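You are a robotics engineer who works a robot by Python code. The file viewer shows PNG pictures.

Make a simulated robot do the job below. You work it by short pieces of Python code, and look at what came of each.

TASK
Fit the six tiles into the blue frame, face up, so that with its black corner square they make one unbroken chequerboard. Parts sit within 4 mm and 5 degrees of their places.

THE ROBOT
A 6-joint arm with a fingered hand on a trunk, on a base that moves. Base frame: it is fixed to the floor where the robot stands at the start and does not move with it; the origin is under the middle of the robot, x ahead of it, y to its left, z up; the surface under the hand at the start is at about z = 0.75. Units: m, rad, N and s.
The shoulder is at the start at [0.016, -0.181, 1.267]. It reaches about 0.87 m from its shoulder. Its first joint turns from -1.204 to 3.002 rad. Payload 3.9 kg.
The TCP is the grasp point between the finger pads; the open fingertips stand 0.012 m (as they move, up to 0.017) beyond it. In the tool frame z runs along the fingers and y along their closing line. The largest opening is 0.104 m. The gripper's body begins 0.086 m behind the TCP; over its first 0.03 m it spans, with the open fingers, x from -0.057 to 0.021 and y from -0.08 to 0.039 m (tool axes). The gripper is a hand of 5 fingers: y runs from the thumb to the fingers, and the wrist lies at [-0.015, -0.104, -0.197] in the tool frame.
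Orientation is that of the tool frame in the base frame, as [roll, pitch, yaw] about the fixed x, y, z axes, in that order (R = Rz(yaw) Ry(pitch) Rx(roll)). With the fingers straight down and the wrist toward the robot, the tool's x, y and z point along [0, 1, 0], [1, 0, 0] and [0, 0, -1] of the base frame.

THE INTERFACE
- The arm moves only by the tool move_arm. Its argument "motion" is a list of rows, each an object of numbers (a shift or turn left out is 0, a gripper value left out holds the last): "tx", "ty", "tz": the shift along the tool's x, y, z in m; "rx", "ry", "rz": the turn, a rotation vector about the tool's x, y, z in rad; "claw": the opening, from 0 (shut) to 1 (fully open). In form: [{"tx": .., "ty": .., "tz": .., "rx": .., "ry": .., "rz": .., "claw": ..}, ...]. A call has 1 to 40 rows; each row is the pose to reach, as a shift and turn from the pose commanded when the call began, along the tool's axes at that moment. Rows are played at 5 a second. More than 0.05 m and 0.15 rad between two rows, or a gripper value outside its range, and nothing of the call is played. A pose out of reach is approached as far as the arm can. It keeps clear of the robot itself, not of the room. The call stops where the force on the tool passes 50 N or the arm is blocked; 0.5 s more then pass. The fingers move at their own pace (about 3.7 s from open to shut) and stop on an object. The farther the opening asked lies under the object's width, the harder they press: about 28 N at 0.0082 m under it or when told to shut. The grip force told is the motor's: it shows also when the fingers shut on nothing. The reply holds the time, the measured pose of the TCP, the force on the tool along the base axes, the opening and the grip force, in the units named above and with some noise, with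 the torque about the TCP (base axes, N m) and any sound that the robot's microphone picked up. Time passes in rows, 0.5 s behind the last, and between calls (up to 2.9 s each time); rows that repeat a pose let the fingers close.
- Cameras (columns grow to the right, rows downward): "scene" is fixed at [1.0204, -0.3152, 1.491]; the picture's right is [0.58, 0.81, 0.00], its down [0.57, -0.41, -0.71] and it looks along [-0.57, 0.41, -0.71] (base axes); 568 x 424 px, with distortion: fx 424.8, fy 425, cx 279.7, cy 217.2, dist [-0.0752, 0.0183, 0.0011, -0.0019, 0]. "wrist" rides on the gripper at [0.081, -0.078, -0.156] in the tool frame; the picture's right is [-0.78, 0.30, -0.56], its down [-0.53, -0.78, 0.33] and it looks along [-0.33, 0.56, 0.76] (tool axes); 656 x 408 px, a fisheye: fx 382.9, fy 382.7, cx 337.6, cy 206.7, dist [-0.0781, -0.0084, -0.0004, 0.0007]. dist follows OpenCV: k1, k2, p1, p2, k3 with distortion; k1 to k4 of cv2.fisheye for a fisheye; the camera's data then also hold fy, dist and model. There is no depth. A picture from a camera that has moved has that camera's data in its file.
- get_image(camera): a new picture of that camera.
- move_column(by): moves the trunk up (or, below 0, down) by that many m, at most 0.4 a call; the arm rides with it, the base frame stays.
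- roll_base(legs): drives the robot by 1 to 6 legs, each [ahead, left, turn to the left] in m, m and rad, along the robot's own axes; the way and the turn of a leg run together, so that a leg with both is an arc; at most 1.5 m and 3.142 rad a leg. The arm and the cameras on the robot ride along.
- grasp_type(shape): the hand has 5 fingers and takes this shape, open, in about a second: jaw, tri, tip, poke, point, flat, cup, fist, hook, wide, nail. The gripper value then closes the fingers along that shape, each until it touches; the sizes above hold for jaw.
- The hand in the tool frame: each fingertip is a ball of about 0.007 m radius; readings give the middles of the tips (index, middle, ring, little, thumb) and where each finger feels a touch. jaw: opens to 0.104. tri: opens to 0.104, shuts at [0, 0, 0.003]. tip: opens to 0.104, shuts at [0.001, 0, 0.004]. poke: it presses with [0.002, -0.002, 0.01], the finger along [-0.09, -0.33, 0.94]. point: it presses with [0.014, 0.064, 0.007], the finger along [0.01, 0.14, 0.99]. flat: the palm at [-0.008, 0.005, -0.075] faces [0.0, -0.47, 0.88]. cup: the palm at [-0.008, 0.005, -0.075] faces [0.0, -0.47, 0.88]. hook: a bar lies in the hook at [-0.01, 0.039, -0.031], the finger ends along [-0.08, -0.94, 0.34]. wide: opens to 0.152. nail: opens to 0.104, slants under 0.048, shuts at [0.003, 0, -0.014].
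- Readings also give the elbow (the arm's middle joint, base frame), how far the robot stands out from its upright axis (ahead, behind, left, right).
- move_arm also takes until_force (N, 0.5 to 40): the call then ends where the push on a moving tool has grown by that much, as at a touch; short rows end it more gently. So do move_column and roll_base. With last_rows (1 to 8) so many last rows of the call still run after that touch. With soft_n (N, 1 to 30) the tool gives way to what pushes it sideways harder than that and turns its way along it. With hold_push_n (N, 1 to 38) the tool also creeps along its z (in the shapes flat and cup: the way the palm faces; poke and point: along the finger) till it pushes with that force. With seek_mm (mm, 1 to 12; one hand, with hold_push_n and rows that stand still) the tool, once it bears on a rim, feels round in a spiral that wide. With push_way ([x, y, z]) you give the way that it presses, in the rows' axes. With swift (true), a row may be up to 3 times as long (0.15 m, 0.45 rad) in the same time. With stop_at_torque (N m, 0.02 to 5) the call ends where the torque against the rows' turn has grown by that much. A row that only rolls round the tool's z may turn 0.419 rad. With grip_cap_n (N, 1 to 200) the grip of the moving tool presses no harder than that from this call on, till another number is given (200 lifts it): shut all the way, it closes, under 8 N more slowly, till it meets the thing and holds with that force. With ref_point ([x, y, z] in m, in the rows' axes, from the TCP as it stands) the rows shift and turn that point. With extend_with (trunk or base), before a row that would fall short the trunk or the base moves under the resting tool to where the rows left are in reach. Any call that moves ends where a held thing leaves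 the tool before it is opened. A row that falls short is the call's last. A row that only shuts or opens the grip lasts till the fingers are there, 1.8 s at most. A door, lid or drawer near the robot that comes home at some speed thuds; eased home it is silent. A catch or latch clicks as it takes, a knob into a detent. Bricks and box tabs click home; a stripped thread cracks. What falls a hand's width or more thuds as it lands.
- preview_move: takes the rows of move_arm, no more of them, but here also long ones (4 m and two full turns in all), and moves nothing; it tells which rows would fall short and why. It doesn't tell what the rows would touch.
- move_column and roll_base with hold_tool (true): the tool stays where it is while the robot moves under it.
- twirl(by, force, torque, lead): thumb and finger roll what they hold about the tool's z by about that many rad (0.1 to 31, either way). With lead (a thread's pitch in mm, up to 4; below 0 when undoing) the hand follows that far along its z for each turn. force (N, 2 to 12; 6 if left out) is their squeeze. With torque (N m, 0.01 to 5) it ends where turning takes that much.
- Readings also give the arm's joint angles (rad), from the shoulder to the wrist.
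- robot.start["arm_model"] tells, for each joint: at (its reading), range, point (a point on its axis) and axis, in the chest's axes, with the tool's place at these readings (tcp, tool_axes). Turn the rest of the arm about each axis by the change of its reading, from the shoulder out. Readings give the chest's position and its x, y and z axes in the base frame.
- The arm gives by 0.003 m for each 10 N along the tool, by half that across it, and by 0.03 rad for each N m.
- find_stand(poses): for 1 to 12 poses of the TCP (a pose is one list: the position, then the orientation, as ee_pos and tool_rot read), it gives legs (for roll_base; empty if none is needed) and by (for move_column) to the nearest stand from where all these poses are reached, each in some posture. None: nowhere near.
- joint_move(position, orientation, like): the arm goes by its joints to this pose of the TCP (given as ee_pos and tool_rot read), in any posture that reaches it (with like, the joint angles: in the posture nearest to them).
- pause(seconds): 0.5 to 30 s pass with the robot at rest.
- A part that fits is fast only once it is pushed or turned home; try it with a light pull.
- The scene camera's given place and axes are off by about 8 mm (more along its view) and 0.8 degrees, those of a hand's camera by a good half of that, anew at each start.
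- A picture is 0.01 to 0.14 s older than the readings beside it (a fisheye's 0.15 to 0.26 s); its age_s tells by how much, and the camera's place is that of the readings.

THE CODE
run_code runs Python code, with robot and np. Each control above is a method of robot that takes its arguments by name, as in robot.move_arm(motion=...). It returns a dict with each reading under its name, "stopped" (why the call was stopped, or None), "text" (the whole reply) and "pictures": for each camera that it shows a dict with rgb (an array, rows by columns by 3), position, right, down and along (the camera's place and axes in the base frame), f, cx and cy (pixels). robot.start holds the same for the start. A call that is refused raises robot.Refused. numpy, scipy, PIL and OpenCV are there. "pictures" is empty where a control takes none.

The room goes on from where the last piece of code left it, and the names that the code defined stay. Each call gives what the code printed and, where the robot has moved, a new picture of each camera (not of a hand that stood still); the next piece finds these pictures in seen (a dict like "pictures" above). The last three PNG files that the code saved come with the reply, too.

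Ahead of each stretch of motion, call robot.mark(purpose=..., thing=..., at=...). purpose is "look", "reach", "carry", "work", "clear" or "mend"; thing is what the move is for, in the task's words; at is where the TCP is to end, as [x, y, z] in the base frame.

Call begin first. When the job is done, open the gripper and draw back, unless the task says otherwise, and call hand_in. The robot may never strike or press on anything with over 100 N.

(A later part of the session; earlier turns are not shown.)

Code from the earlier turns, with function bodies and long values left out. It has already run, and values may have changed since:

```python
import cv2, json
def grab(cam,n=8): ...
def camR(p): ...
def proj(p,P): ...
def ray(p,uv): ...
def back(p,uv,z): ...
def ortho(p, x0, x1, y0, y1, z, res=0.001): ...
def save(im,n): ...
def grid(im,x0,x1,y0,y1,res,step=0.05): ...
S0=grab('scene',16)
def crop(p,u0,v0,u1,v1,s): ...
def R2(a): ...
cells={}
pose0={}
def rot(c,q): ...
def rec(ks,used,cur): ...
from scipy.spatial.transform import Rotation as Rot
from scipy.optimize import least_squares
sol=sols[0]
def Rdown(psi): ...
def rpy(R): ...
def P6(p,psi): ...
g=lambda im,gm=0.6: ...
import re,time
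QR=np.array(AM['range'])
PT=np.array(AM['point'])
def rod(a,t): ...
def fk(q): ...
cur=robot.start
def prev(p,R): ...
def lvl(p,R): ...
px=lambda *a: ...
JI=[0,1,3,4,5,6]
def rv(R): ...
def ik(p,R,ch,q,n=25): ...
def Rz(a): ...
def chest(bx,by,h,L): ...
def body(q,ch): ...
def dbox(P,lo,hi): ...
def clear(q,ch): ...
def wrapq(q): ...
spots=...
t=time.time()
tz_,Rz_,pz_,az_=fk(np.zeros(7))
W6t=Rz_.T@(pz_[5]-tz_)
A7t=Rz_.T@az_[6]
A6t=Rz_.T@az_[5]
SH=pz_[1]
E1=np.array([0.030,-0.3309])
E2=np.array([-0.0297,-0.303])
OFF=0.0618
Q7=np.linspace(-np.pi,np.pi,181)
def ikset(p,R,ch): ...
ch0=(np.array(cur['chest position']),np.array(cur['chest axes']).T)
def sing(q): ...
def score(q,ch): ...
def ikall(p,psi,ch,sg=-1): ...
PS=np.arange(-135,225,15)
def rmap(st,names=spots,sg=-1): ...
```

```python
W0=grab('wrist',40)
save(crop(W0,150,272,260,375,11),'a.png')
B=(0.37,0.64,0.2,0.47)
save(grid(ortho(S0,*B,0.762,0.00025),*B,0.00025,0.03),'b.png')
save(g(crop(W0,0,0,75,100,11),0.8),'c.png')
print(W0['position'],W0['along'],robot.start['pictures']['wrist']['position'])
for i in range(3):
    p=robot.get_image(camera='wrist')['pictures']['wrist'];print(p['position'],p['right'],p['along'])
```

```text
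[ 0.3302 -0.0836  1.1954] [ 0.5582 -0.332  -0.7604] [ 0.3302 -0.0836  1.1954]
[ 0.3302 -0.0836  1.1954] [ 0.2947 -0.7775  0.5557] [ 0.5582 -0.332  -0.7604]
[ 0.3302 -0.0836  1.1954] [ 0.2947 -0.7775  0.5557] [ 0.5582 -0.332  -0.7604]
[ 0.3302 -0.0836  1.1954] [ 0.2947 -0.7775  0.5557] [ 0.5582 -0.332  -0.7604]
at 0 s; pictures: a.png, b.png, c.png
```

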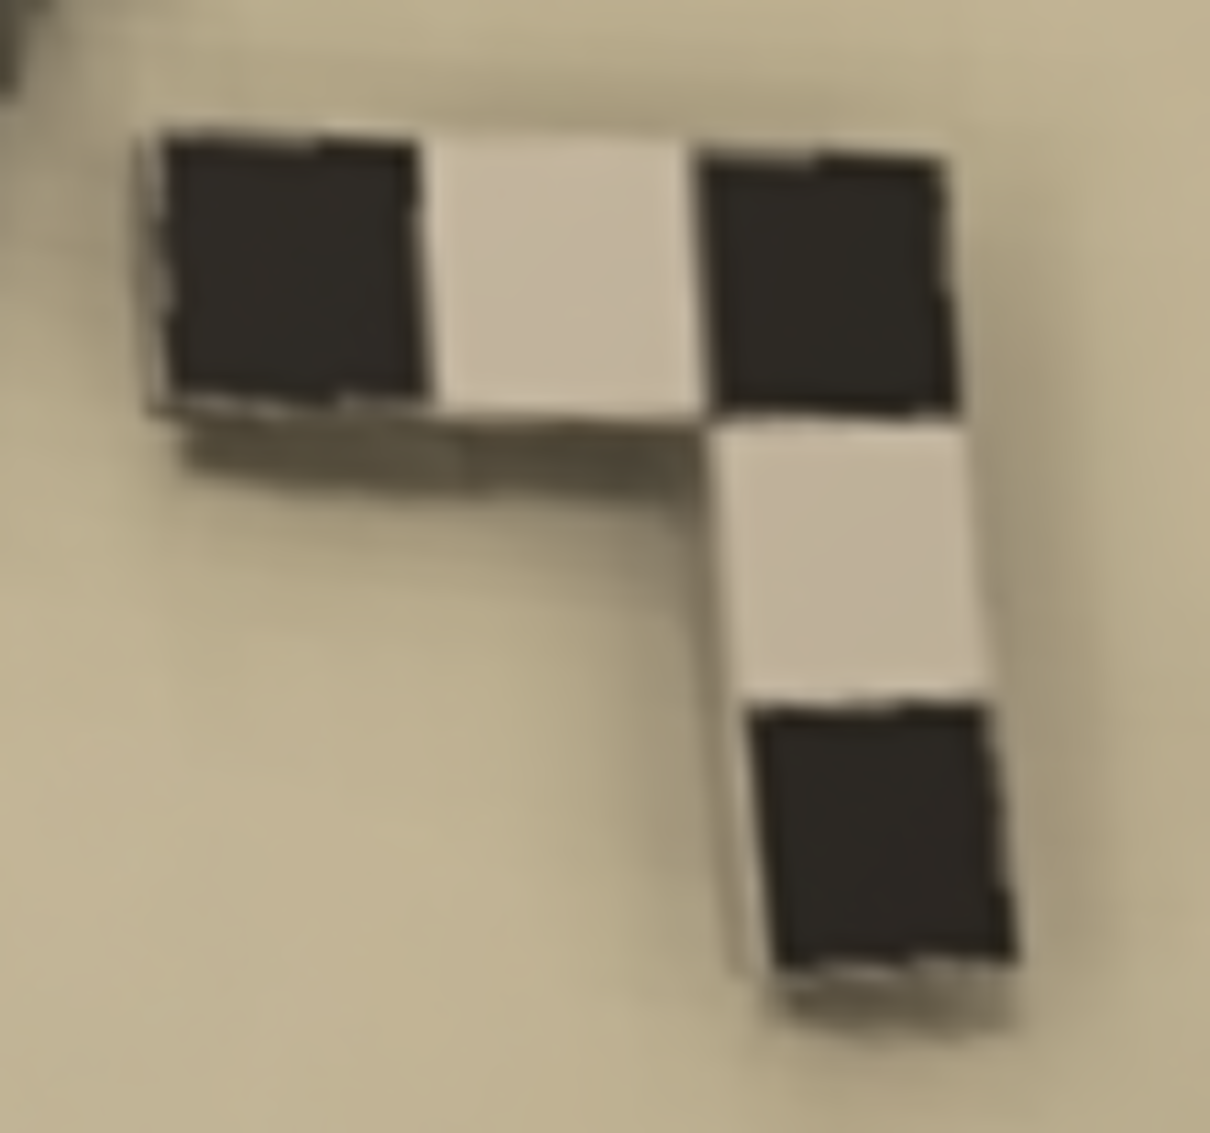

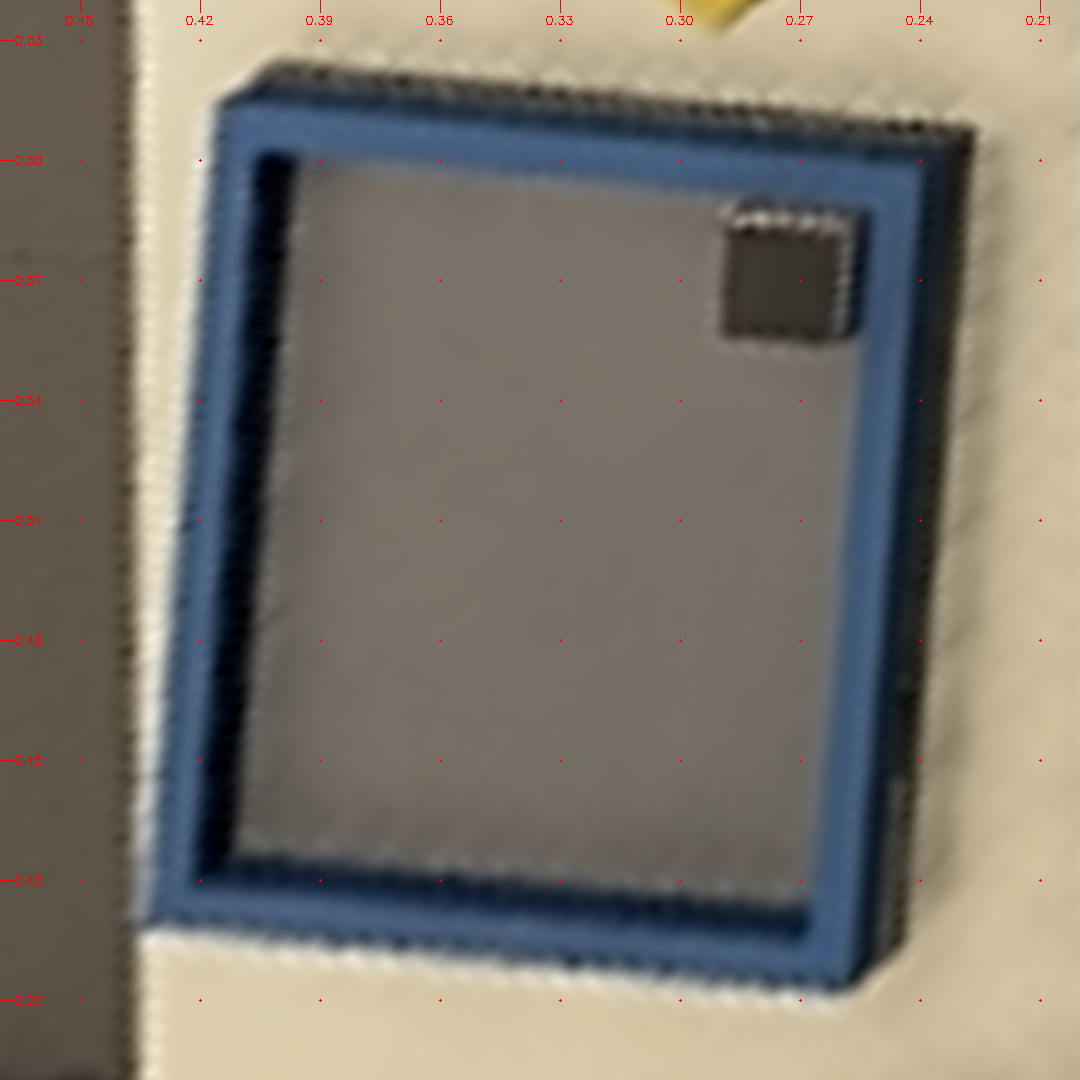

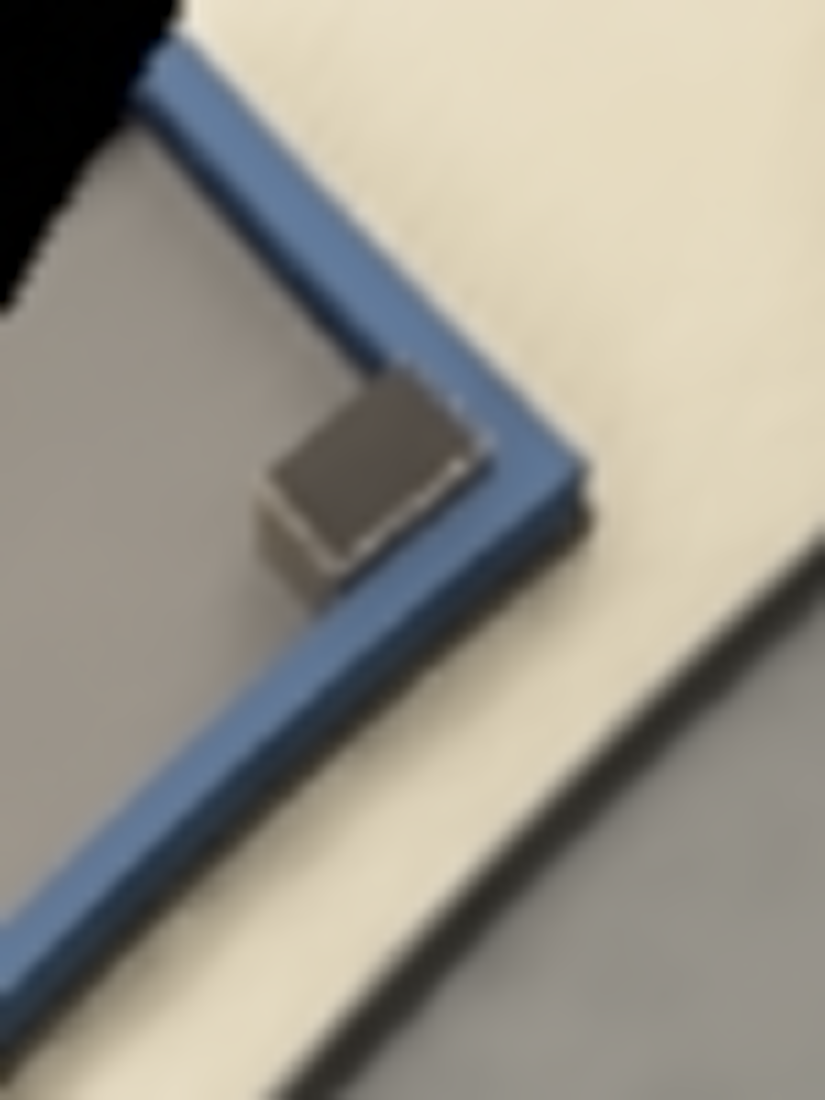

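```python
from scipy.ndimage import map_coordinates, gaussian_filter1d
cells['#']={(0,0):1}
# each edge sample: local point = A*pitch + N*offset(kind) + z
def tile_samples(k,n=5):
    S=[]
    for (i,j),c in cells[k].items():
        for d in((1,0),(-1,0),(0,1),(0,-1)):
            nb=(i+d[0],j+d[1]) in cells[k]
            if nb and c==0: continue
            for s in np.linspace(-0.33,0.33,n):
                A=(i+d[0]/2-d[1]*s,j+d[1]/2+d[0]*s)
                S.append((A,d,'bw' if nb else('bo' if c else 'wo')))
                if not nb: S.append((A,d,'bot'))
    return S
def frame_samples(n=4):
    S=[]
    for d,h,l in(((1,0),3,2.5),((-1,0),3,2.5),((0,1),2.5,3),((0,-1),2.5,3)):
        for s in np.linspace(-l+0.35,l-0.35,int(2*l*n)):
            A=(d[0]*h-d[1]*s,d[1]*h+d[0]*s)
            for kind in('fi','fo','ff'): S.append((A,d,kind))
    return S
def pack(S): return dict(A=np.array([s[0] for s in S],float),N=np.array([s[1] for s in S],float),kind=np.array([s[2] for s in S]))
SM={k:pack(tile_samples(k)) for k in cells};SM['fr']=pack(frame_samples())
G=dict(a=0.03,bw=-0.0003,bo=-0.001,wo=-0.0005,th=0.015,fi=0.0015,fo=0.0135,rim=0.010)
def local(sm,G):
    kd=sm['kind'];off=np.zeros(len(kd));z=np.zeros(len(kd))
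    for n,o,zz in(('bw',G['bw'],0),('bo',G['bo'],0),('wo',G['wo'],0),('bot',G['wo'],-G['th']),('fi',G['fi'],0),('fo',G['fo'],0),('ff',G['fi'],-G['rim'])):
        m=kd==n;off[m]=o;z[m]=zz
    return np.c_[sm['A']*G['a']+sm['N']*off[:,None],z]
def sub(sm,m): return {k:v[m] for k,v in sm.items()}
def detect(p,k,t,R,rng=3,mask=None,kinds=None):
    sm=SM[k];P=local(sm,G)@R.T+t;N=np.c_[sm['N'],np.zeros(len(P))]@R.T;Tg=np.cross(R[:,2],N)
    uv=proj(p,P);tg=proj(p,P+Tg*1e-3)-uv;tg/=np.linalg.norm(tg,axis=1)[:,None]
    nn=np.c_[-tg[:,1],tg[:,0]];dn=((proj(p,P+N*1e-3)-uv)*nn).sum(1);nn*=np.sign(dn)[:,None]
    V=p['position']-P;V/=np.linalg.norm(V,axis=1)[:,None];face=(V*N).sum(1)
    s=np.arange(-rng-4,rng+4.01,0.25);U=uv[:,None]+nn[:,None]*s[None,:,None]
    prof=0
    for w in(-1.5,-0.5,0.5,1.5):
        Uw=U+tg[:,None]*w*np.clip(np.abs(dn)*1.2,0.6,2.5)[:,None,None]
        prof=prof+np.stack([map_coordinates(p['rgb'][...,c].astype(float),[Uw[...,1],Uw[...,0]],order=1,mode='nearest') for c in range(3)],-1)/4
    H,W=p['rgb'].shape[:2];ok=np.zeros(len(P),bool);obs=uv.copy()
    for i,kd in enumerate(sm['kind']):
        if kinds and kd not in kinds: continue
        if not(5<uv[i,0]<W-6 and 5<uv[i,1]<H-6) or V[i]@p['along']>-0.4: continue
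        if mask is not None and mask[int(uv[i,1]),int(uv[i,0])]: continue
        gr=prof[i].mean(1);bl=prof[i,:,2]-prof[i,:,0]
        if kd=='bw': f,thr=gr,50
        elif kd=='bo':
            if face[i]>-0.02: continue
            f,thr=gr,25
        elif kd=='wo': f,thr=-gr,25
        elif kd=='bot':
            if face[i]<0.25: continue
            f,thr=gr,15
        elif kd=='fi': f,thr=(-prof[i,:,2],25) if face[i]<-0.15 else((prof[i,:,0],20) if face[i]>0 else(None,0))
        elif kd=='fo': f,thr=(-prof[i,:,2],25) if face[i]>0.15 else((gr,40) if face[i]<0 else(None,0))
        elif kd=='ff': f,thr=(prof[i,:,0],25) if face[i]<-0.2 else(None,0)
        if f is None: continue
        d=gaussian_filter1d(f,2.0,order=1);j=16+np.argmax(d[16:-16])
        if j in(16,len(s)-17) or f[j+8]-f[j-8]<thr: continue
        ins=prof[i,j-10]
        if kd in('bw','bo') and(ins.mean()>95 or abs(ins[1]-ins[0])>14): continue
        if kd=='wo' and(ins.mean()<110 or ins[0]<ins[1]): continue
        if kd in('fi','fo') and ins[2]-ins[0]<20: continue
        if kd=='ff' and ins[2]-ins[0]<0 and False: continue
        e=0.5*(d[j-1]-d[j+1])/(d[j-1]-2*d[j]+d[j+1]);obs[i]=uv[i]+nn[i]*(s[j]+e*0.25);ok[i]=True
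    o=sub(sm,ok);o['uv']=obs[ok];o['n']=nn[ok];return o
def resid(p,o,t,R,G): return ((proj(p,local(o,G)@R.T+t)-o['uv'])*o['n']).sum(1)
def fit2d(p,k,x,z,rngs=(5,3,2),mask=None,kinds=('bw','bo','wo','fi','fo'),freez=False):
    x=np.r_[x[:3],z].astype(float)
    for rg in rngs:
        o=detect(p,k,np.r_[x[:2],x[3]],Rz(x[2]),rg,mask,kinds)
        if len(o['uv'])<8: return None,o,9
        f=least_squares(lambda v:np.r_[resid(p,o,np.r_[v[:2],v[3]],Rz(v[2]),G),(v[3]-z)*(10 if freez else 1e5)],x,loss='soft_l1',f_scale=0.4,x_scale=[1e-3,1e-3,0.02,1e-3]);x=f.x
    return x,o,np.median(np.abs(f.fun))
def outline(k):
    if k=='fr':
        L=[]
        for o in(G['fi'],G['fo']):
            a,b=3*G['a']+o,2.5*G['a']+o;c=[(a,b),(-a,b),(-a,-b),(a,-b)];L+=[(np.r_[c[i],0],np.r_[c[(i+1)%4],0]) for i in range(4)]
        return L
    L=[]
    for(i,j) in cells[k]:
        for d in((1,0),(-1,0),(0,1),(0,-1)):
            if(i+d[0],j+d[1]) not in cells[k]:
                c=np.array([i+d[0]/2,j+d[1]/2])*G['a']+np.array(d)*G['wo'];e=np.array([-d[1],d[0]])*G['a']/2
                L.append((np.r_[c-e,0],np.r_[c+e,0]))
    return L
def overlay(p,items,obs=(),box=None,s=2):
    H,W=p['rgb'].shape[:2];box=box or(0,0,W,H)
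    im=np.ascontiguousarray(np.clip(crop(p,*box,s),0,255).astype(np.uint8));tf=lambda uv:np.round(((uv-box[:2]+0.5)*s-0.5)*8).astype(np.int32)
    for it in items:
        k,t,R=it[:3];col=it[3] if len(it)>3 else(255,0,0)
        for a,b in outline(k): cv2.polylines(im,[tf(proj(p,np.linspace(a,b,12)@R.T+t))],False,col,1,cv2.LINE_AA,3)
    for o in obs:
        for u in tf(o['uv']): cv2.circle(im,(int(u[0]),int(u[1])),12,(0,255,0),-1,cv2.LINE_AA,3)
    return im
pose0['fr']=np.array([0.504,0.336,np.radians(-4.8)])
fS={};fW={}
for k in pose0:
    fS[k]=fit2d(S0,k,pose0[k],0.761,rngs=(3,2,1.5));print(k,fS[k][0].round(4),len(fS[k][1]['uv']),round(fS[k][2],2))
for k,d in dict(V=(0.004,0.012),L=(0.002,0.013),F=(0.008,0.014),U=(0.008,0.016),fr=(0,0.02)).items():
    fW[k]=fit2d(W0,k,pose0[k]+np.r_[d,0],0.76,rngs=(4,3,2,1.5));print('W',k,fW[k][0].round(4),len(fW[k][1]['uv']),round(fW[k][2],2))
it=lambda F:[(k,np.r_[v[0][:2],v[0][3]],Rz(v[0][2])) for k,v in F.items()]
save(overlay(S0,it(fS),[v[1] for v in fS.values()],(120,140,440,424),4),'a.png');save(overlay(W0,it(fW),[v[1] for v in fW.values()],(0,0,400,400),3),'b.png')
```

```text
V [ 0.4425 -0.1919  2.0796  0.761 ] 50 0.2
L [ 0.7003 -0.2794  2.1772  0.761 ] 52 0.23
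F [ 0.8078 -0.0196  2.2135  0.761 ] 43 0.28
U [0.395  0.1298 0.1387 0.761 ] 74 0.15
P [0.265  0.1277 2.4073 0.761 ] 54 0.17
J [ 0.2849  0.2894 -0.8461  0.761 ] 40 0.12
fr [ 0.5026  0.3377 -0.089   0.761 ] 82 0.15
W V [ 0.4454 -0.1789  2.0708  0.76  ] 65 0.43
W L [ 0.7038 -0.2664  2.1755  0.76  ] 53 0.24
W F [ 0.8135 -0.0061  2.2006  0.76  ] 36 0.28
W U [0.4027 0.1456 0.1362 0.76  ] 53 0.61
W fr [ 0.5091  0.3556 -0.0993  0.76  ] 32 0.02
at 0 s; pictures: a.png, b.png
```

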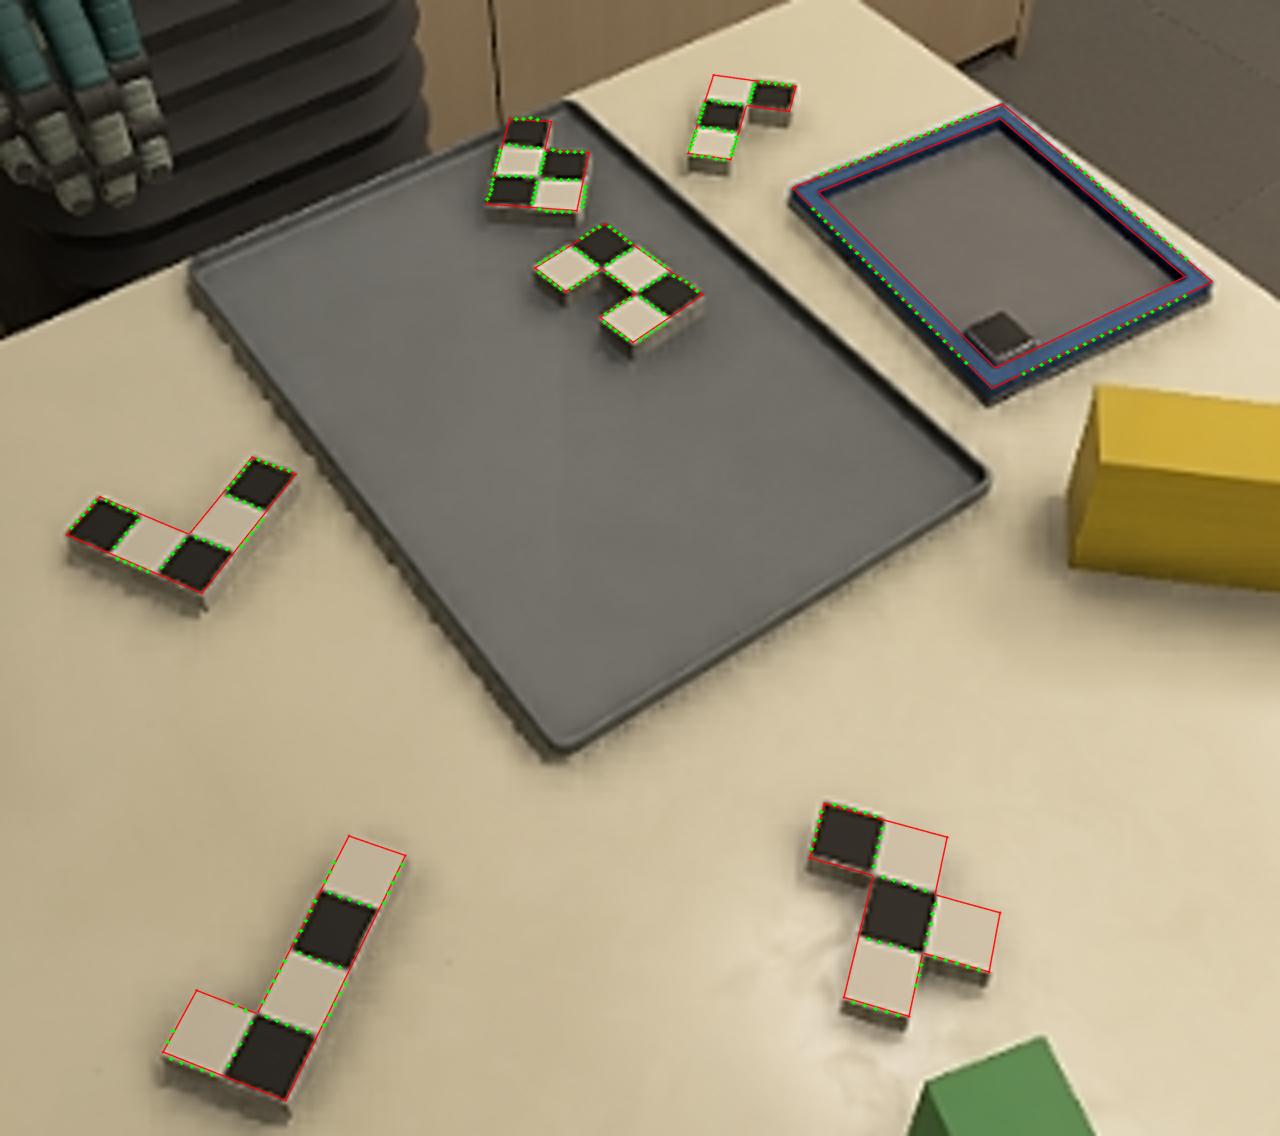

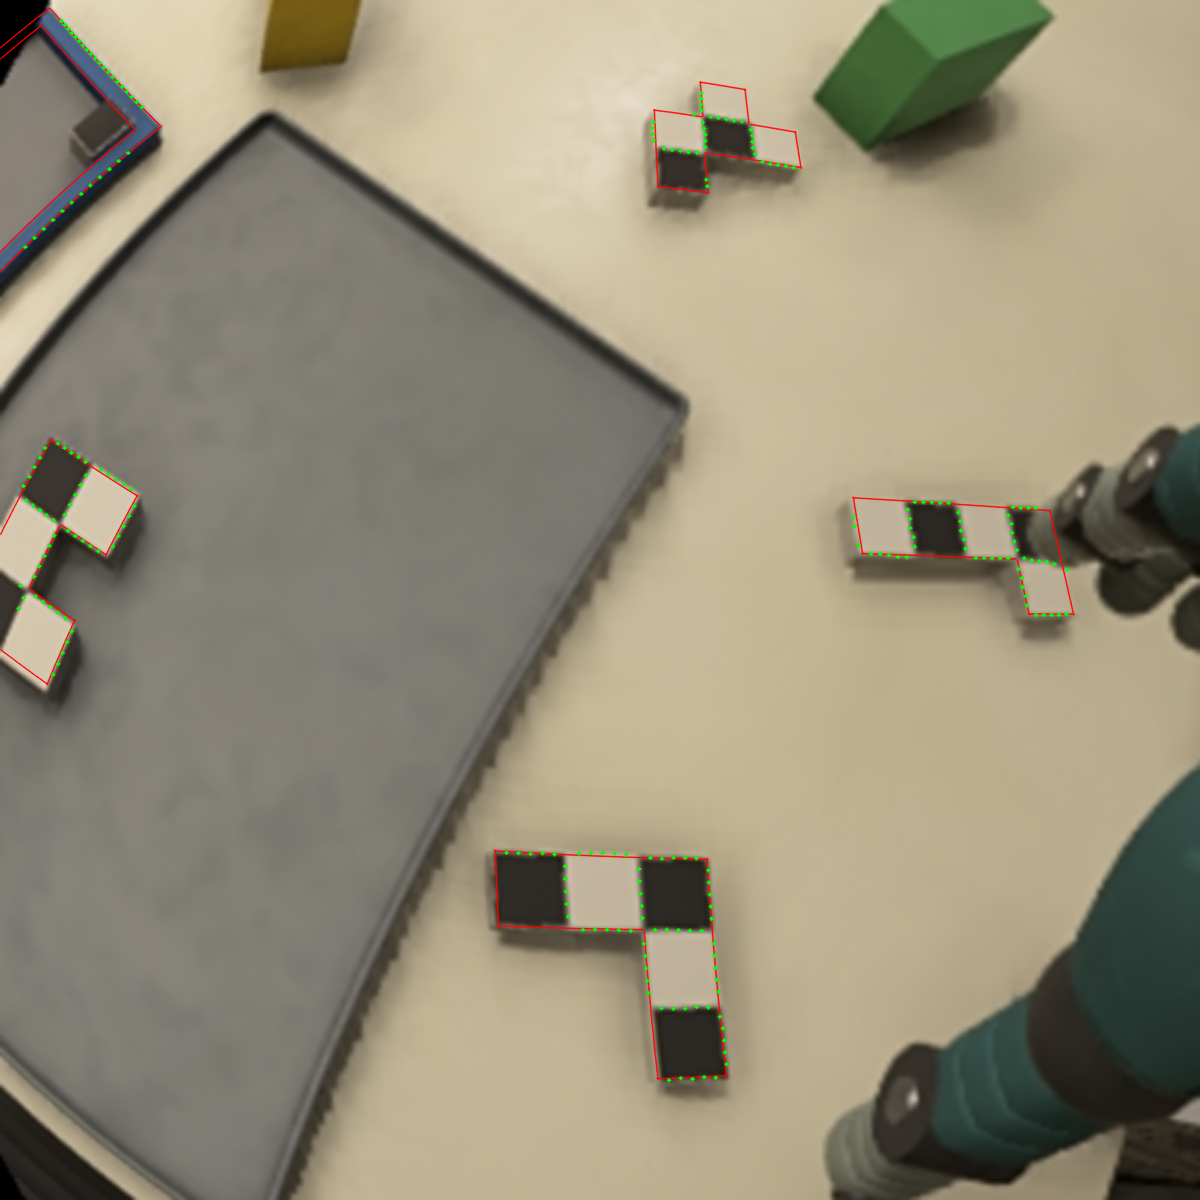

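```python
def detect(p,k,t,R,rng=3,mask=None,kinds=None):
    sm=SM[k];P=local(sm,G)@R.T+t;N=np.c_[sm['N'],np.zeros(len(P))]@R.T;Tg=np.cross(R[:,2],N)
    uv=proj(p,P);tg=proj(p,P+Tg*1e-3)-uv;sc=np.linalg.norm(tg,axis=1);tg/=sc[:,None]
    nn=np.c_[-tg[:,1],tg[:,0]];dn=((proj(p,P+N*1e-3)-uv)*nn).sum(1);nn*=np.sign(dn)[:,None]
    V=p['position']-P;V/=np.linalg.norm(V,axis=1)[:,None];face=(V*N).sum(1)
    s=np.arange(-rng-4,rng+4.01,0.25);U=uv[:,None]+nn[:,None]*s[None,:,None]
    prof=0;ch=[p['rgb'][...,c].astype(float) for c in range(3)]
    for w in(-1.5,-0.5,0.5,1.5):
        Uw=U+tg[:,None]*w*np.clip(sc*1.2,0.6,2.5)[:,None,None]
        prof=prof+np.stack([map_coordinates(c,[Uw[...,1],Uw[...,0]],order=1,mode='nearest') for c in ch],-1)/4
    H,W=p['rgb'].shape[:2];ok=np.zeros(len(P),bool);obs=uv.copy()
    for i,kd in enumerate(sm['kind']):
        if kinds and kd not in kinds: continue
        if not(5<uv[i,0]<W-6 and 5<uv[i,1]<H-6) or V[i]@p['along']>-0.55: continue
        if mask is not None and mask[int(uv[i,1]),int(uv[i,0])]: continue
        gr=prof[i].mean(1)
        if kd=='bw': f,thr=gr,50
        elif kd=='bo':
            if face[i]>-0.02: continue
            f,thr=gr,25
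        elif kd=='wo': f,thr=-gr,25
        elif kd=='bot':
            if face[i]<0.25: continue
            f,thr=gr,15
        elif kd=='fi': f,thr=(prof[i,:,2],25) if face[i]<-0.15 else((-prof[i,:,0],20) if face[i]>0 else(None,0))
        elif kd=='fo': f,thr=(-prof[i,:,2],25) if face[i]>0.15 else((gr,40) if face[i]<0 else(None,0))
        elif kd=='ff': f,thr=(-prof[i,:,0],25) if face[i]<-0.2 else(None,0)
        if f is None: continue
        d=gaussian_filter1d(f,2.0,order=1);j=16+np.argmax(d[16:-16])
        if j in(16,len(s)-17) or f[j+8]-f[j-8]<thr: continue
        ins=prof[i,j+8] if kd=='fi' else prof[i,j-9]
        if kd in('bw','bo') and(ins.mean()>95 or abs(ins[1]-ins[0])>14): continue
        if kd=='wo' and(ins.mean()<110 or ins[0]<ins[1]): continue
        if kd in('fi','fo') and ins[2]-ins[0]<20: continue
        e=0.5*(d[j-1]-d[j+1])/(d[j-1]-2*d[j]+d[j+1]);obs[i]=uv[i]+nn[i]*(s[j]+e*0.25);ok[i]=True
    o=sub(sm,ok);o['uv']=obs[ok];o['n']=nn[ok];return o
def Rtool(r): return Rot.from_euler('xyz',r['tool_rot']).as_matrix()
Rt0=Rtool(robot.start)
print(Rt0.T@(W0['position']-robot.start['ee_pos']),camR(W0)@Rt0)
def adj(p,d):
    # d: shift and turn in the camera's own axes
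    R=camR(p);q=dict(p);q['position']=p['position']+R.T@d[:3];R2_=Rot.from_rotvec(d[3:6]).as_matrix().T@R
    q['right'],q['down'],q['along']=R2_;return q
X={'scene':np.zeros(6),'wrist':np.zeros(6),'zt':np.array([0.762]),'ztray':np.array([0.765]),'zfr':np.array([0.761]),'zin':np.array([0.766])}
PRI={'scene':(np.zeros(6),np.array([.006,.006,.01,.009,.009,.009])),'wrist':(np.zeros(6),np.array([.003,.003,.005,.005,.005,.005]))}
for n in G: X[n]=np.array([G[n]]);PRI[n]=(X[n].copy(),np.array([0.002]))
PRI['a']=(np.array([0.03]),np.array([0.001]))
ZK={k:('ztray' if k in'UP' else'zfr' if k=='fr' else'zt') for k in pose0}
for k in pose0: X[k]=fS[k][0][:3].copy()
# views: dict(p=picture, cam, id, obs={instance:edges}) ; the instance's name starts with the tile's letter
kind_of=lambda n:'fr' if n.startswith('fr') else n[0]
def vcam(v,X=X):
    p=adj(v['p'],X[v['cam']])
    if v.get('id') in X:
        d=X[v['id']];Rr=Rot.from_rotvec(d[3:]).as_matrix();c=v['tcp']
        p['position']=c+Rr@(p['position']-c)+d[:3]
        for n in('right','down','along'):p[n]=Rr@p[n]
    return p
def ipose(n,X=X): return np.r_[X[n][:2],X[ZK[n]][0]],Rz(X[n][2])
views=[dict(p=S0,cam='scene',obs={k:detect(S0,k,t,R,2) for k,t,R in it(fS)}),dict(p=W0,cam='wrist',id='v0',tcp=np.array(robot.start['ee_pos']),obs={k:detect(W0,k,t,R,2.5) for k,t,R in it(fW)})]
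VS=np.array([.0004]*3+[.002]*3)
X['v0']=np.zeros(6);PRI['v0']=(np.zeros(6),VS)
from scipy.sparse import lil_matrix
def BA(show=True,iters=6):
    names=list(X);ix={};c=0
    for n in names: ix[n]=np.arange(c,c+len(X[n]));c+=len(X[n])
    GN=list(G)
    for itn in range(iters):
        Hh=np.eye(c)*1.0;b=np.zeros(c);stats=[]
        for n,(m,s) in PRI.items(): Hh[ix[n],ix[n]]+=1/s**2;b[ix[n]]+=(X[n]-m)/s**2
        for v in views:
            cams=[v['cam']]+([v['id']] if v.get('id') in X else[]);p0=vcam(v);pert=[]
            for n in cams:
                for j in range(6):
                    X[n][j]+=1e-6;pert.append((ix[n][j],vcam(v)));X[n][j]-=1e-6
            st={}
            for k,o in v['obs'].items():
                if len(o['uv'])<3: continue
                g0={n:X[n][0] for n in GN};r0=resid(p0,o,*ipose(k),g0);cols=[];J=[]
                for i,pp in pert: cols.append(i);J.append(resid(pp,o,*ipose(k),g0)-r0)
                for n in [k,ZK[k]]+GN:
                    for j in range(len(X[n])):
                        X[n][j]+=1e-6;cols.append(ix[n][j]);J.append(resid(p0,o,*ipose(k),{m:X[m][0] for m in GN})-r0);X[n][j]-=1e-6
                J=np.array(J).T/1e-6;w=1/(1+(r0/0.5)**2)/0.6**2*np.where(o['kind']=='bot',0.1,1)
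                Hh[np.ix_(cols,cols)]+=J.T@(J*w[:,None]);b[cols]+=J.T@(w*r0);st[k]=(len(r0),round(float(np.median(np.abs(r0))),2))
            stats.append(st)
        d=-np.linalg.solve(Hh,b)
        for n in names:X[n]+=d[ix[n]]
    for n in GN:G[n]=X[n][0]
    sd=np.sqrt(np.diag(np.linalg.inv(Hh)))
    if show:
        for n in (names if show is True else show): print(n,(X[n]*1000).round(2),'+-',(sd[ix[n]]*1000).round(1))
        for v,s in list(zip(views,stats))[-4:]:print(v.get('id'),s)
def redetect(v,rng=2):
    p=vcam(v)
    for k in v['obs']: v['obs'][k]=detect(p,kind_of(k),*ipose(k),rng,v.get('masks',{}).get(k,v.get('mask')))
np.set_printoptions(suppress=True,linewidth=160)
BA(False)
for v in views: redetect(v)
BA()
```

```text
[ 0.08278278 -0.07806847 -0.15581253] [[-0.7758383   0.29702376 -0.55664335]
 [-0.53505058 -0.77728317  0.33098602]
 [-0.3343588   0.55462398  0.76196879]]
scene [ 4.86 -0.27  5.74  6.08  2.96  2.34] +- [4.1 4.5 7.9 2.4 3.3 3.3]
wrist [ 1.02  0.84 -0.11 -2.79  4.48 -2.14] +- [2.9 2.9 4.1 3.  2.9 3.5]
zt [765.79] +- [5.8]
ztray [769.83] +- [5.8]
zfr [765.97] +- [5.9]
zin [766.] +- [1000.]
a [30.43] +- [0.4]
bw [-0.24] +- [0.1]
bo [-1.09] +- [0.2]
wo [-0.24] +- [0.1]
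th [15.52] +- [0.7]
fi [1.11] +- [0.3]
fo [12.62] +- [0.4]
rim [10.04] +- [0.5]
V [ 443.83 -181.69 2075.75] +- [3.3 3.1 5.7]
L [ 700.14 -269.35 2180.76] +- [4.3 3.7 6. ]
F [ 806.55  -11.93 2203.26] +- [5.3 3.5 7.4]
U [399.77 136.91 130.21] +- [3.6 4.3 6.4]
P [ 270.27  135.3  2400.42] +- [ 4.1  4.4 15.6]
J [ 285.75  299.39 -851.05] +- [ 4.6  5.9 15.6]
fr [503.78 345.43 -95.79] +- [4.1 6.2 5.4]
v0 [-0.01 -0.02  0.01 -0.78  0.06 -0.17] +- [0.4 0.4 0.4 1.9 1.9 2. ]
None {'V': (63, 0.07), 'L': (51, 0.1), 'F': (58, 0.07), 'U': (88, 0.05), 'P': (65, 0.12), 'J': (49, 0.09), 'fr': (203, 0.05)}
v0 {'V': (72, 0.14), 'L': (65, 0.23), 'F': (64, 0.13), 'U': (56, 0.05), 'fr': (17, 0.11)}
at 0 s; pictures: none, as the robot has not moved
```

```python
spots={'F':[0.806,-0.01,0.775],'L':[0.68,-0.24,0.775],'V':[0.43,-0.16,0.775],'U':[0.40,0.13,0.78],'P':[0.28,0.135,0.78],'J':[0.3,0.28,0.775],'fr':[0.5,0.345,0.785]}
print('marks at -90 0 90 180')
for by in (0,0.15):
  for h in (0,30,50,70,90):
    for L in (0.07,0,-0.1): rmap((0,by,h,L),spots,+1)
```

```text
marks at -90 0 90 180
0.00   0  0.07 F:...|.....|.....|.....|.. L:...|.....|.....|.....|.. V:...|.....|#####o####.|.# U:...|.....|.....|.....|.. P:...|.....|.....|.....|.. J:...|.....|.....|.....|.. fr:...|.....|.....|.....|..
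0.00   0  0.00 F:...|.....|.....|.....|.. L:...|.....|.....|.....|.. V:...|.....|#####o##...|.. U:...|.....|.....|.....|.. P:...|.....|.....|.....|.. J:...|.....|.....|.....|.. fr:...|.....|.....|.....|..
0.00   0 -0.10 F:...|.....|.....|.....|.. L:...|.##..|##...|.....|.. V:...|.....|.####o#....|.. U:...|.....|.....|.....|.. P:...|.....|.....|.....|.. J:...|.....|.....|.....|.. fr:...|.....|.....|.....|..
0.00  30  0.07 F:...|.....|.....|.....|.. L:...|....#|#....|.....|.. V:...|.....|..###o#####o.. U:...|.....|.....|...##|.. P:...|.....|.....|.....|.. J:...|.....|.....|.....|.. fr:...|.....|.#...|.....|..
0.00  30  0.00 F:...|.....|.....|.....|.. L:...|....#|###..|.....|.. V:...|.....|##.##o####.|.. U:...|.....|.....o####.|.. P:...|.....|.....|.....|.. J:...|.....|.....|.....|.. fr:...|.....|....#|.....|..
0.00  30 -0.10 F:...|.....|.....|.....|.. L:...|...##o.####|.....|.. V:...|....#|.....|.###.|.. U:...|.....|....#o##...|.. P:...|.....|.....|.....|.. J:...|.....|.....|.....|.. fr:...|.....|.....o#....|..
0.00  50  0.07 F:...|.....|.....|.....|.. L:...|.####o##...|.....|.. V:###o.....|..#.#o#####o## U:...|.....|....#o#####o#. P:...|.....|....#|#####o.. J:..#|.....|.....|.....o#. fr:...|....#o...##o.....|..
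0.00  50  0.00 F:...|.....o.....|.....|.. L:...o#####|####.|.....|.. V:###o###..|.....|...##o## U:...|.....|....#o#####|.. P:...|.....|....#|#####|.. J:...|.....|.....|.....|.. fr:...|...##|....#o##...|..
0.00  50 -0.10 F:...|.....o.##..|.....|.. L:.##o#....|.....|.....|.. V:...|.....|.....|.....|.. U:...|.....|..##.o####.|.. P:...|.....|.....o####.|.. J:...|.....|.....|.....|.. fr:...|.####o#...#o###..|..
0.00  70  0.07 F:...|.....|.....|.....|.. L:...o####.|.....|.....|.. V:###o##...|.....|...##o## U:...|.....|.....o#####o## P:...|.....|.....|#####o## J:...|.....|.....o#####o## fr:...|..###|....#o##...|..
0.00  70  0.00 F:...|...##o.#...|.....|.. L:.##o.....|...#.|.....|.. V:...|.....|.....|.....|.. U:...|.....|....#|#####o#. P:...|.....|.....|#####o#. J:...|.....|.....o#####o.. fr:...|.####|....#o####.|..
0.00  70 -0.10 F:...|.###.|.....|.....|.. L:...|.....|.....|.....|.. V:...|.....|.....|.....|.. U:...|.....|.#...|....#o#. P:...|.....|.....|...##o#. J:...|.....|....#|#####|.. fr:...|....#|..##.o#####o..
0.00  90  0.07 F:...|.....|.....|.....|.. L:...o#....|.....|.....|.. V:...|.....|.....|.....|.. U:###o##...|....#|.####o## P:###|.....|.....|.####o## J:#..|...##o#....o#####o## fr:...|.....|..##.o####.|..
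0.00  90  0.00 F:...|..###o.....|.....|.. L:...|.....|.....|.....|.. V:...|.....|.....|.....|.. U:###o####.|.....|.....|.# P:##.|.....|.....|.....o## J:...|.....o.....o.####o## fr:##.|.....|.####o#####o##
0.00  90 -0.10 F:...|.....|.....|.....|.. L:...|.....|.....|.....|.. V:...|.....|.....|.....|.. U:...|.....|.....|.....|.. P:.#.|.....|.....|.....|.. J:...|.....|...##|....#o## fr:...|....#o#....|...##o..
0.15   0  0.07 F:...|.....|.....|.....|.. L:...|.....|.....|.....|.. V:###o#....|#####o#....|.. U:...|.....|.....|.....|.. P:...|.....|.....|.....|.. J:...|.....|.....|.....|.. fr:...|.....|.....|.....|..
0.15   0  0.00 F:...|.....|.....|.....|.. L:...|.....|.....|.....|.. V:..#o#...#|#####o###..|.. U:...|.....|.....|.....|.. P:...|.....|.....|.....|.. J:...|.....|.....|.....|.. fr:...|.....|.....|.....|..
0.15   0 -0.10 F:...|.....|.....|.....|.. L:...|.....|.....|.....|.. V:...|....#o.####o#....|.. U:...|.....|.....|.....|.. P:...|.....|.....|.....|.. J:...|.....|.....|.....|.. fr:...|.....|.....|.....|..
0.15  30  0.07 F:...|.....|.....|.....|.. L:...|.....|.....|.....|.. V:##.|.....|.####o#####o## U:...|.....|..###o#####|.. P:...|.....|.....|#####|.. J:...|.....|.....|.....|.. fr:...|.....|.....o#....|..
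0.15  30  0.00 F:...|.....|.....|.....|.. L:...|..##.o.....|.....|.. V:.##o###..|.....o#####o#. U:...|....#|.#.##o####.|.. P:...|.....|.....|####.|.. J:...|.....|.....|.....|.. fr:...|#....|.....o###..|..
0.15  30 -0.10 F:...|.....|.....|.....|.. L:...|.####|##...|.....|.. V:..#|.....|.....|....#o.. U:...|.....|.##.#o###..|.. P:...|.....|.....o###..|.. J:...|.....|.....|.....|.. fr:...|.....|....#o#####|..
0.15  50  0.07 F:...|.....|.....|.....|.. L:...|.####|.....|.....|.. V:###o##...|.....o#####o## U:...|.....|....#o#####o#. P:...|.....|.....o#####o#. J:...|.....|....#o#####o.. fr:...o##...o...##o####.|..
0.15  50  0.00 F:...|....#|.....|.....|.. L:...o####.|#....|.....|.. V:...|.....|.....|.....|.. U:...|.....|.....o#####o.. P:...|.....|.....o#####o.. J:...|.....|....#o#####|.. fr:...|.#...|...##o#####o#.
0.15  50 -0.10 F:...|...##o##...|.....|.. L:..#|.....|.....|.....|.. V:...|.....|.....|.....|.. U:...|.....|.....|....#o.. P:...|.....|.....|....#o.. J:...|.....|...#.o####.|.. fr:...|....#|..#.#o####.|..
0.15  70  0.07 F:...|.....|.....|.....|.. L:...|.#...|.....|.....|.. V:...|.....|.....|.....|.. U:###o#....|..#..|#####o## P:##.|.....|.....|#####o## J:...|.....|.....o#####o## fr:#..|.....|..###o#####o##
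0.15  70  0.00 F:...|..###|#....|.....|.. L:...o.....|.....|.....|.. V:...|.....|.....|.....|.. U:###o###..|.....|.....|## P:#..|.....|.....|.....o## J:...|.....|.....|#####o#. fr:...|.....|..##.o#####o#.
0.15  70 -0.10 F:...|#....|.....|.....|.. L:...|.....|.....|.....|.. V:...|.....|.....|.....|.. U:...|.....|.....|.....|.. P:.#.|.....|.....|.....|.. J:...|.....|.....|....#o#. fr:...|.....|##...|.####|..
0.15  90  0.07 F:...|.....|.....|.....|.. L:...|.....|.....|.....|.. V:...|.....|.....|.##..|.. U:###o###..|.....|.....|.# P:###o#....|.....|.....|## J:###|.....|..#..|.####o## fr:###o####.|.....|#####o##
0.15  90  0.00 F:...|..##.|.....|.....|.. L:...|.....|.....|.....|.. V:...|.....|.....|.....|.. U:...|.....|.....|.....|.. P:.##o#....|.....|.....|.. J:##.|.....|.....|.....o## fr:###o#####o.....|....#o##
0.15  90 -0.10 F:...|.....|.....|.....|.. L:...|.....|.....|.....|.. V:...|.....|.....|.....|.. U:...|.....|.....|.....|.. P:...|.....|.....|.....|.. J:.##|.....|.....|.....|.. fr:..#o.....|.....|.....|..
at 0 s; pictures: none, as the robot has not moved
```

```python
def frame_pose(): return X['fr'][:2].copy(),X['fr'][2]
def cellxy(i,j):
    c,a=frame_pose();return c+R2(a)@np.array([i-2.5,j-2])*G['a']
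def target(k,d=(0,0)):
    q,i,j=sol[k][:3];c,a=frame_pose();return np.r_[cellxy(i,j)+R2(a)@np.array(d),a+q*np.pi/2]
def grip_poses(k,i,j,ps,inst=None):
    T=target(k);pl=cellxy(i,j);loc=R2(T[2]).T@(pl-T[:2]);x=X[inst or k]
    pp=np.degrees(X['fr'][2])+ps;pk=(pp-np.degrees(T[2]-x[2])+110)%360-110
    return x[:2]+R2(x[2])@loc,pk,pl,pp
opts=[('U',2,0.4,180),('U',2,0.4,0),('U',2,0,-90),('F',3.5,2.1,0),('P',4.5,3.2,0),('P',4.4,3.5,-90),('L',1.75,4,90),('J',0.1,1,90),('J',0,1.1,180),('V',1.0,3,90),('V',2,2,0)]
def best(p,ps,bys=(0,)):
    out=[]
    for L in(-0.04,0,0.04,0.08):
        row=''
        for h in range(20,106,5):
            ch=chest(0,0,np.radians(h),L);s=[ikall(np.r_[p,z],ps,ch) for z in(0.775,0.85)]
            sc=min(x[0] for x in s) if all(s) else -1
            row+='.' if sc<0 else str(min(9,int(sc*50)))
        out.append(row)
    return '  '.join(out)
print(' '*22+'  '.join(['2 3 4 5 6 7 8 9 A ']*4))
for o in opts:
    a,b,c,d=grip_poses(*o)
    print(o,a.round(3),c.round(3));print('   pick  %5.0f       '%b,best(a,b));print('   place %5.0f       '%d,best(c,d))
```

```text
2 3 4 5 6 7 8 9 A   2 3 4 5 6 7 8 9 A   2 3 4 5 6 7 8 9 A   2 3 4 5 6 7 8 9 A 
('U', 2, 0.4, 180) [0.401 0.125] [0.484 0.298]
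   pick      7        ...........2......  ...........4641...  ...........27993..  ...........059993.
   place   175        ...........1994...  ...........3999...  ..........359999..  ............489996
('U', 2, 0.4, 0) [0.401 0.125] [0.484 0.298]
   pick    187        .........28.......  .........293......  .........299......  .........29993....
   place    -5        ...........4523...  ...........39886..  ...........199995.  ...........0899999
('U', 2, 0, -90) [0.4   0.137] [0.483 0.286]
   pick     97        .....798..........  .....4999.........  .....29999........  .....1999993......
   place   -95        ..................  ..................  .................3  ..................
('F', 3.5, 2.1, 0) [0.774 0.006] [0.534 0.346]
   pick     36        ...199995.........  .....69991........  .......5771.......  ..........01......
   place    -5        ....012223699882..  .....11232599999..  ......22235899999.  .......13358999999
('P', 4.5, 3.2, 0) [0.285 0.142] [0.568 0.376]
   pick    228        ..................  ..............3...  ..............53..  ..............697.
   place    -5        ......8899999999..  .......6999999995.  .........999999992  ..........39999999
('P', 4.4, 3.5, -90) [0.294 0.138] [0.566 0.385]
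   pick    138        .......420........  .......6742.......  .......39985......  .......0999994....
   place   -95        ..................  ..................  ..................  ..................
('L', 1.75, 4, 90) [ 0.678 -0.238] [0.487 0.408]
   pick     35        9998..............  99992.............  499991............  ..26770.1.........
   place    85        ...14567899999....  ....35578999999...  ......6789999998..  .......3899999997.
('J', 0.1, 1, 90) [0.308 0.279] [0.428 0.322]
   pick    131        .........0997.....  ..........9995....  ..........79995...  ..........5999990.
   place    85        .........8998.....  .........69993....  .........499992...  .........2999994..
('J', 0, 1.1, 180) [0.304 0.279] [0.425 0.325]
   pick    221        ...............6..  ...............47.  ...............495  ...............499
   place   175        ...........0899...  ...........29994..  .........1259999..  ..........38999995
('V', 1.0, 3, 90) [ 0.429 -0.155] [0.461 0.38 ]
   pick     29        7.................  98................  999...............  99993.............
   place    85        ........179999....  ........0699993...  .....0..05999991..  .....00.059999993.
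('V', 2, 2, 0) [ 0.417 -0.196] [0.489 0.347]
   pick    -61        ....0.............  ..532.............  ..29884...........  ..0799992.........
   place    -5        ...........28534..  ...........099884.  ............799992  ............599999
at 0 s; pictures: none, as the robot has not moved
```

```python
def show(r,keys=('time','ee_pos','tool_rot','contact_force','torque','finger_gap','grasp_force','joint angles')):
    print('stopped:',r['stopped'],'|',' | '.join('%s %s'%(k,r[k]) for k in keys if k in r))
    ex=[k for k in r if k not in robot.start and k!='pictures']
    for k in ex: print('  ',k,r[k])
robot.mark(purpose='reach',thing='U-shaped tile',at=[0.401,0.125,0.77])
r=robot.move_column(by=0.045);print(r['text'])
r=robot.roll_base(legs=[[0,0,1.5]]);print(r['text']);cur=r
```

```text
time: 1.2
ee_pos: [0.4097, -0.1666, 1.0841]
tool_rot: [3.137, -0.005, 1.571]
contact_force: [-0.7, -0.5, -0.5]
torque: [0.03, 0.02, 0.0]
finger_gap: 0.1037
grasp_force: 0.0
shape: jaw
fingertips: [[0.0059, 0.0578, 0.0028], [-0.0109, 0.0597, 0.0039], [-0.0284, 0.0594, -0.0005], [-0.0431, 0.0576, -0.0184], [0.0002, -0.0591, 0.0022]]
joint angles: [0.401, 0.387, 0.0, 2.311, -2.726, 2.004, -2.855]
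elbow: [0.1568, -0.3033, 1.0427]
trunk travel left (down, up): [-0.416, 0.042]
robot x, y, heading: [0.0003, 0.0017, -0.005]
stands out: [0.485, 0.284, 0.284, 0.376]
chest position: [-0.0282, -0.0041, 1.3132]
chest axes: [[1.0, 0.0, -0.006], [0.0, 1.0, 0.0025], [0.006, -0.0025, 1.0]]
time: 7.0
ee_pos: [0.4414, 0.0122, 1.0847]
tool_rot: [3.138, -0.005, 1.982]
contact_force: [-0.9, -0.2, 0.3]
torque: [0.04, 0.0, -0.01]
finger_gap: 0.1037
grasp_force: 0.1
shape: jaw
fingertips: [[0.0059, 0.0578, 0.0028], [-0.0109, 0.0597, 0.0039], [-0.0284, 0.0594, -0.0005], [-0.0431, 0.0576, -0.0184], [0.0002, -0.0591, 0.0022]]
joint angles: [0.405, 0.387, 0.0, 2.311, -2.724, 2.005, -2.855]
elbow: [0.2678, -0.2177, 1.0434]
trunk travel left (down, up): [-0.416, 0.041]
robot x, y, heading: [0.0011, 0.0016, 0.411]
stands out: [0.485, 0.308, 0.284, 0.376]
chest position: [-0.0238, -0.0137, 1.3125]
chest axes: [[0.916, 0.4011, -0.006], [-0.4011, 0.916, 0.0025], [0.0065, 0.0001, 1.0]]
stops so far: 1
stopped in leg 1: the robot was blocked (the scanner: something stands in the base's way); the commanded pose is now the measured one
at 7 s; pictures: scene, wrist
```

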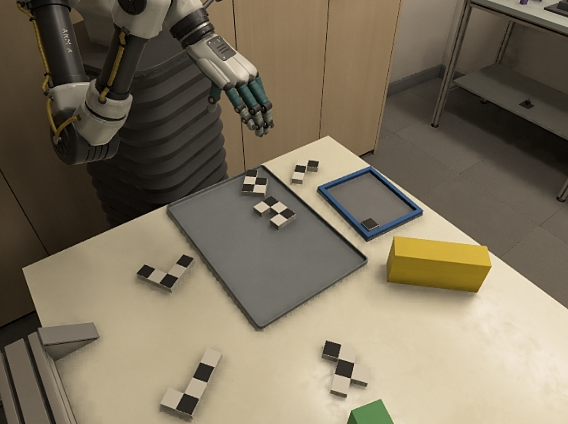

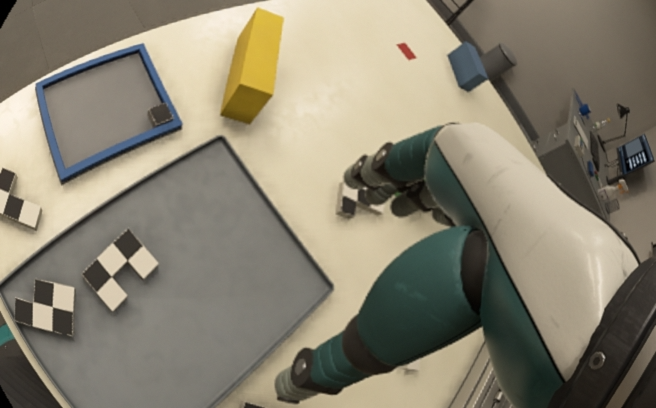

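```python
S1=grab('scene',8);W1=grab('wrist',24)
save(g(crop(S1,0,0,300,280,4.2),0.5),'a.png')
save(g(crop(W1,0,260,150,408,7),0.55),'b.png')
print(W1['position'],Rtool(cur).T@(W1['position']-cur['ee_pos']))
for z in(0.0,0.2,0.3,0.4,0.75):print(back(W1,[[0,325],[15,345],[5,380],[40,400]],z).round(3).tolist())
```

```text
[0.3365 0.0559 1.24  ] [ 0.08276254 -0.07813115 -0.15516982]
[[-0.03, 0.338, 0.0], [-0.014, 0.255, 0.0], [-0.154, 0.195, 0.0], [-0.062, 0.072, 0.0]]
[[0.029, 0.293, 0.2], [0.042, 0.223, 0.2], [-0.075, 0.173, 0.2], [0.002, 0.069, 0.2]]
[[0.058, 0.27, 0.3], [0.071, 0.207, 0.3], [-0.035, 0.162, 0.3], [0.034, 0.068, 0.3]]
[[0.088, 0.247, 0.4], [0.099, 0.191, 0.4], [0.004, 0.15, 0.4], [0.066, 0.067, 0.4]]
[[0.191, 0.168, 0.75], [0.198, 0.135, 0.75], [0.143, 0.111, 0.75], [0.179, 0.062, 0.75]]
at 7 s; pictures: a.png, b.png
```

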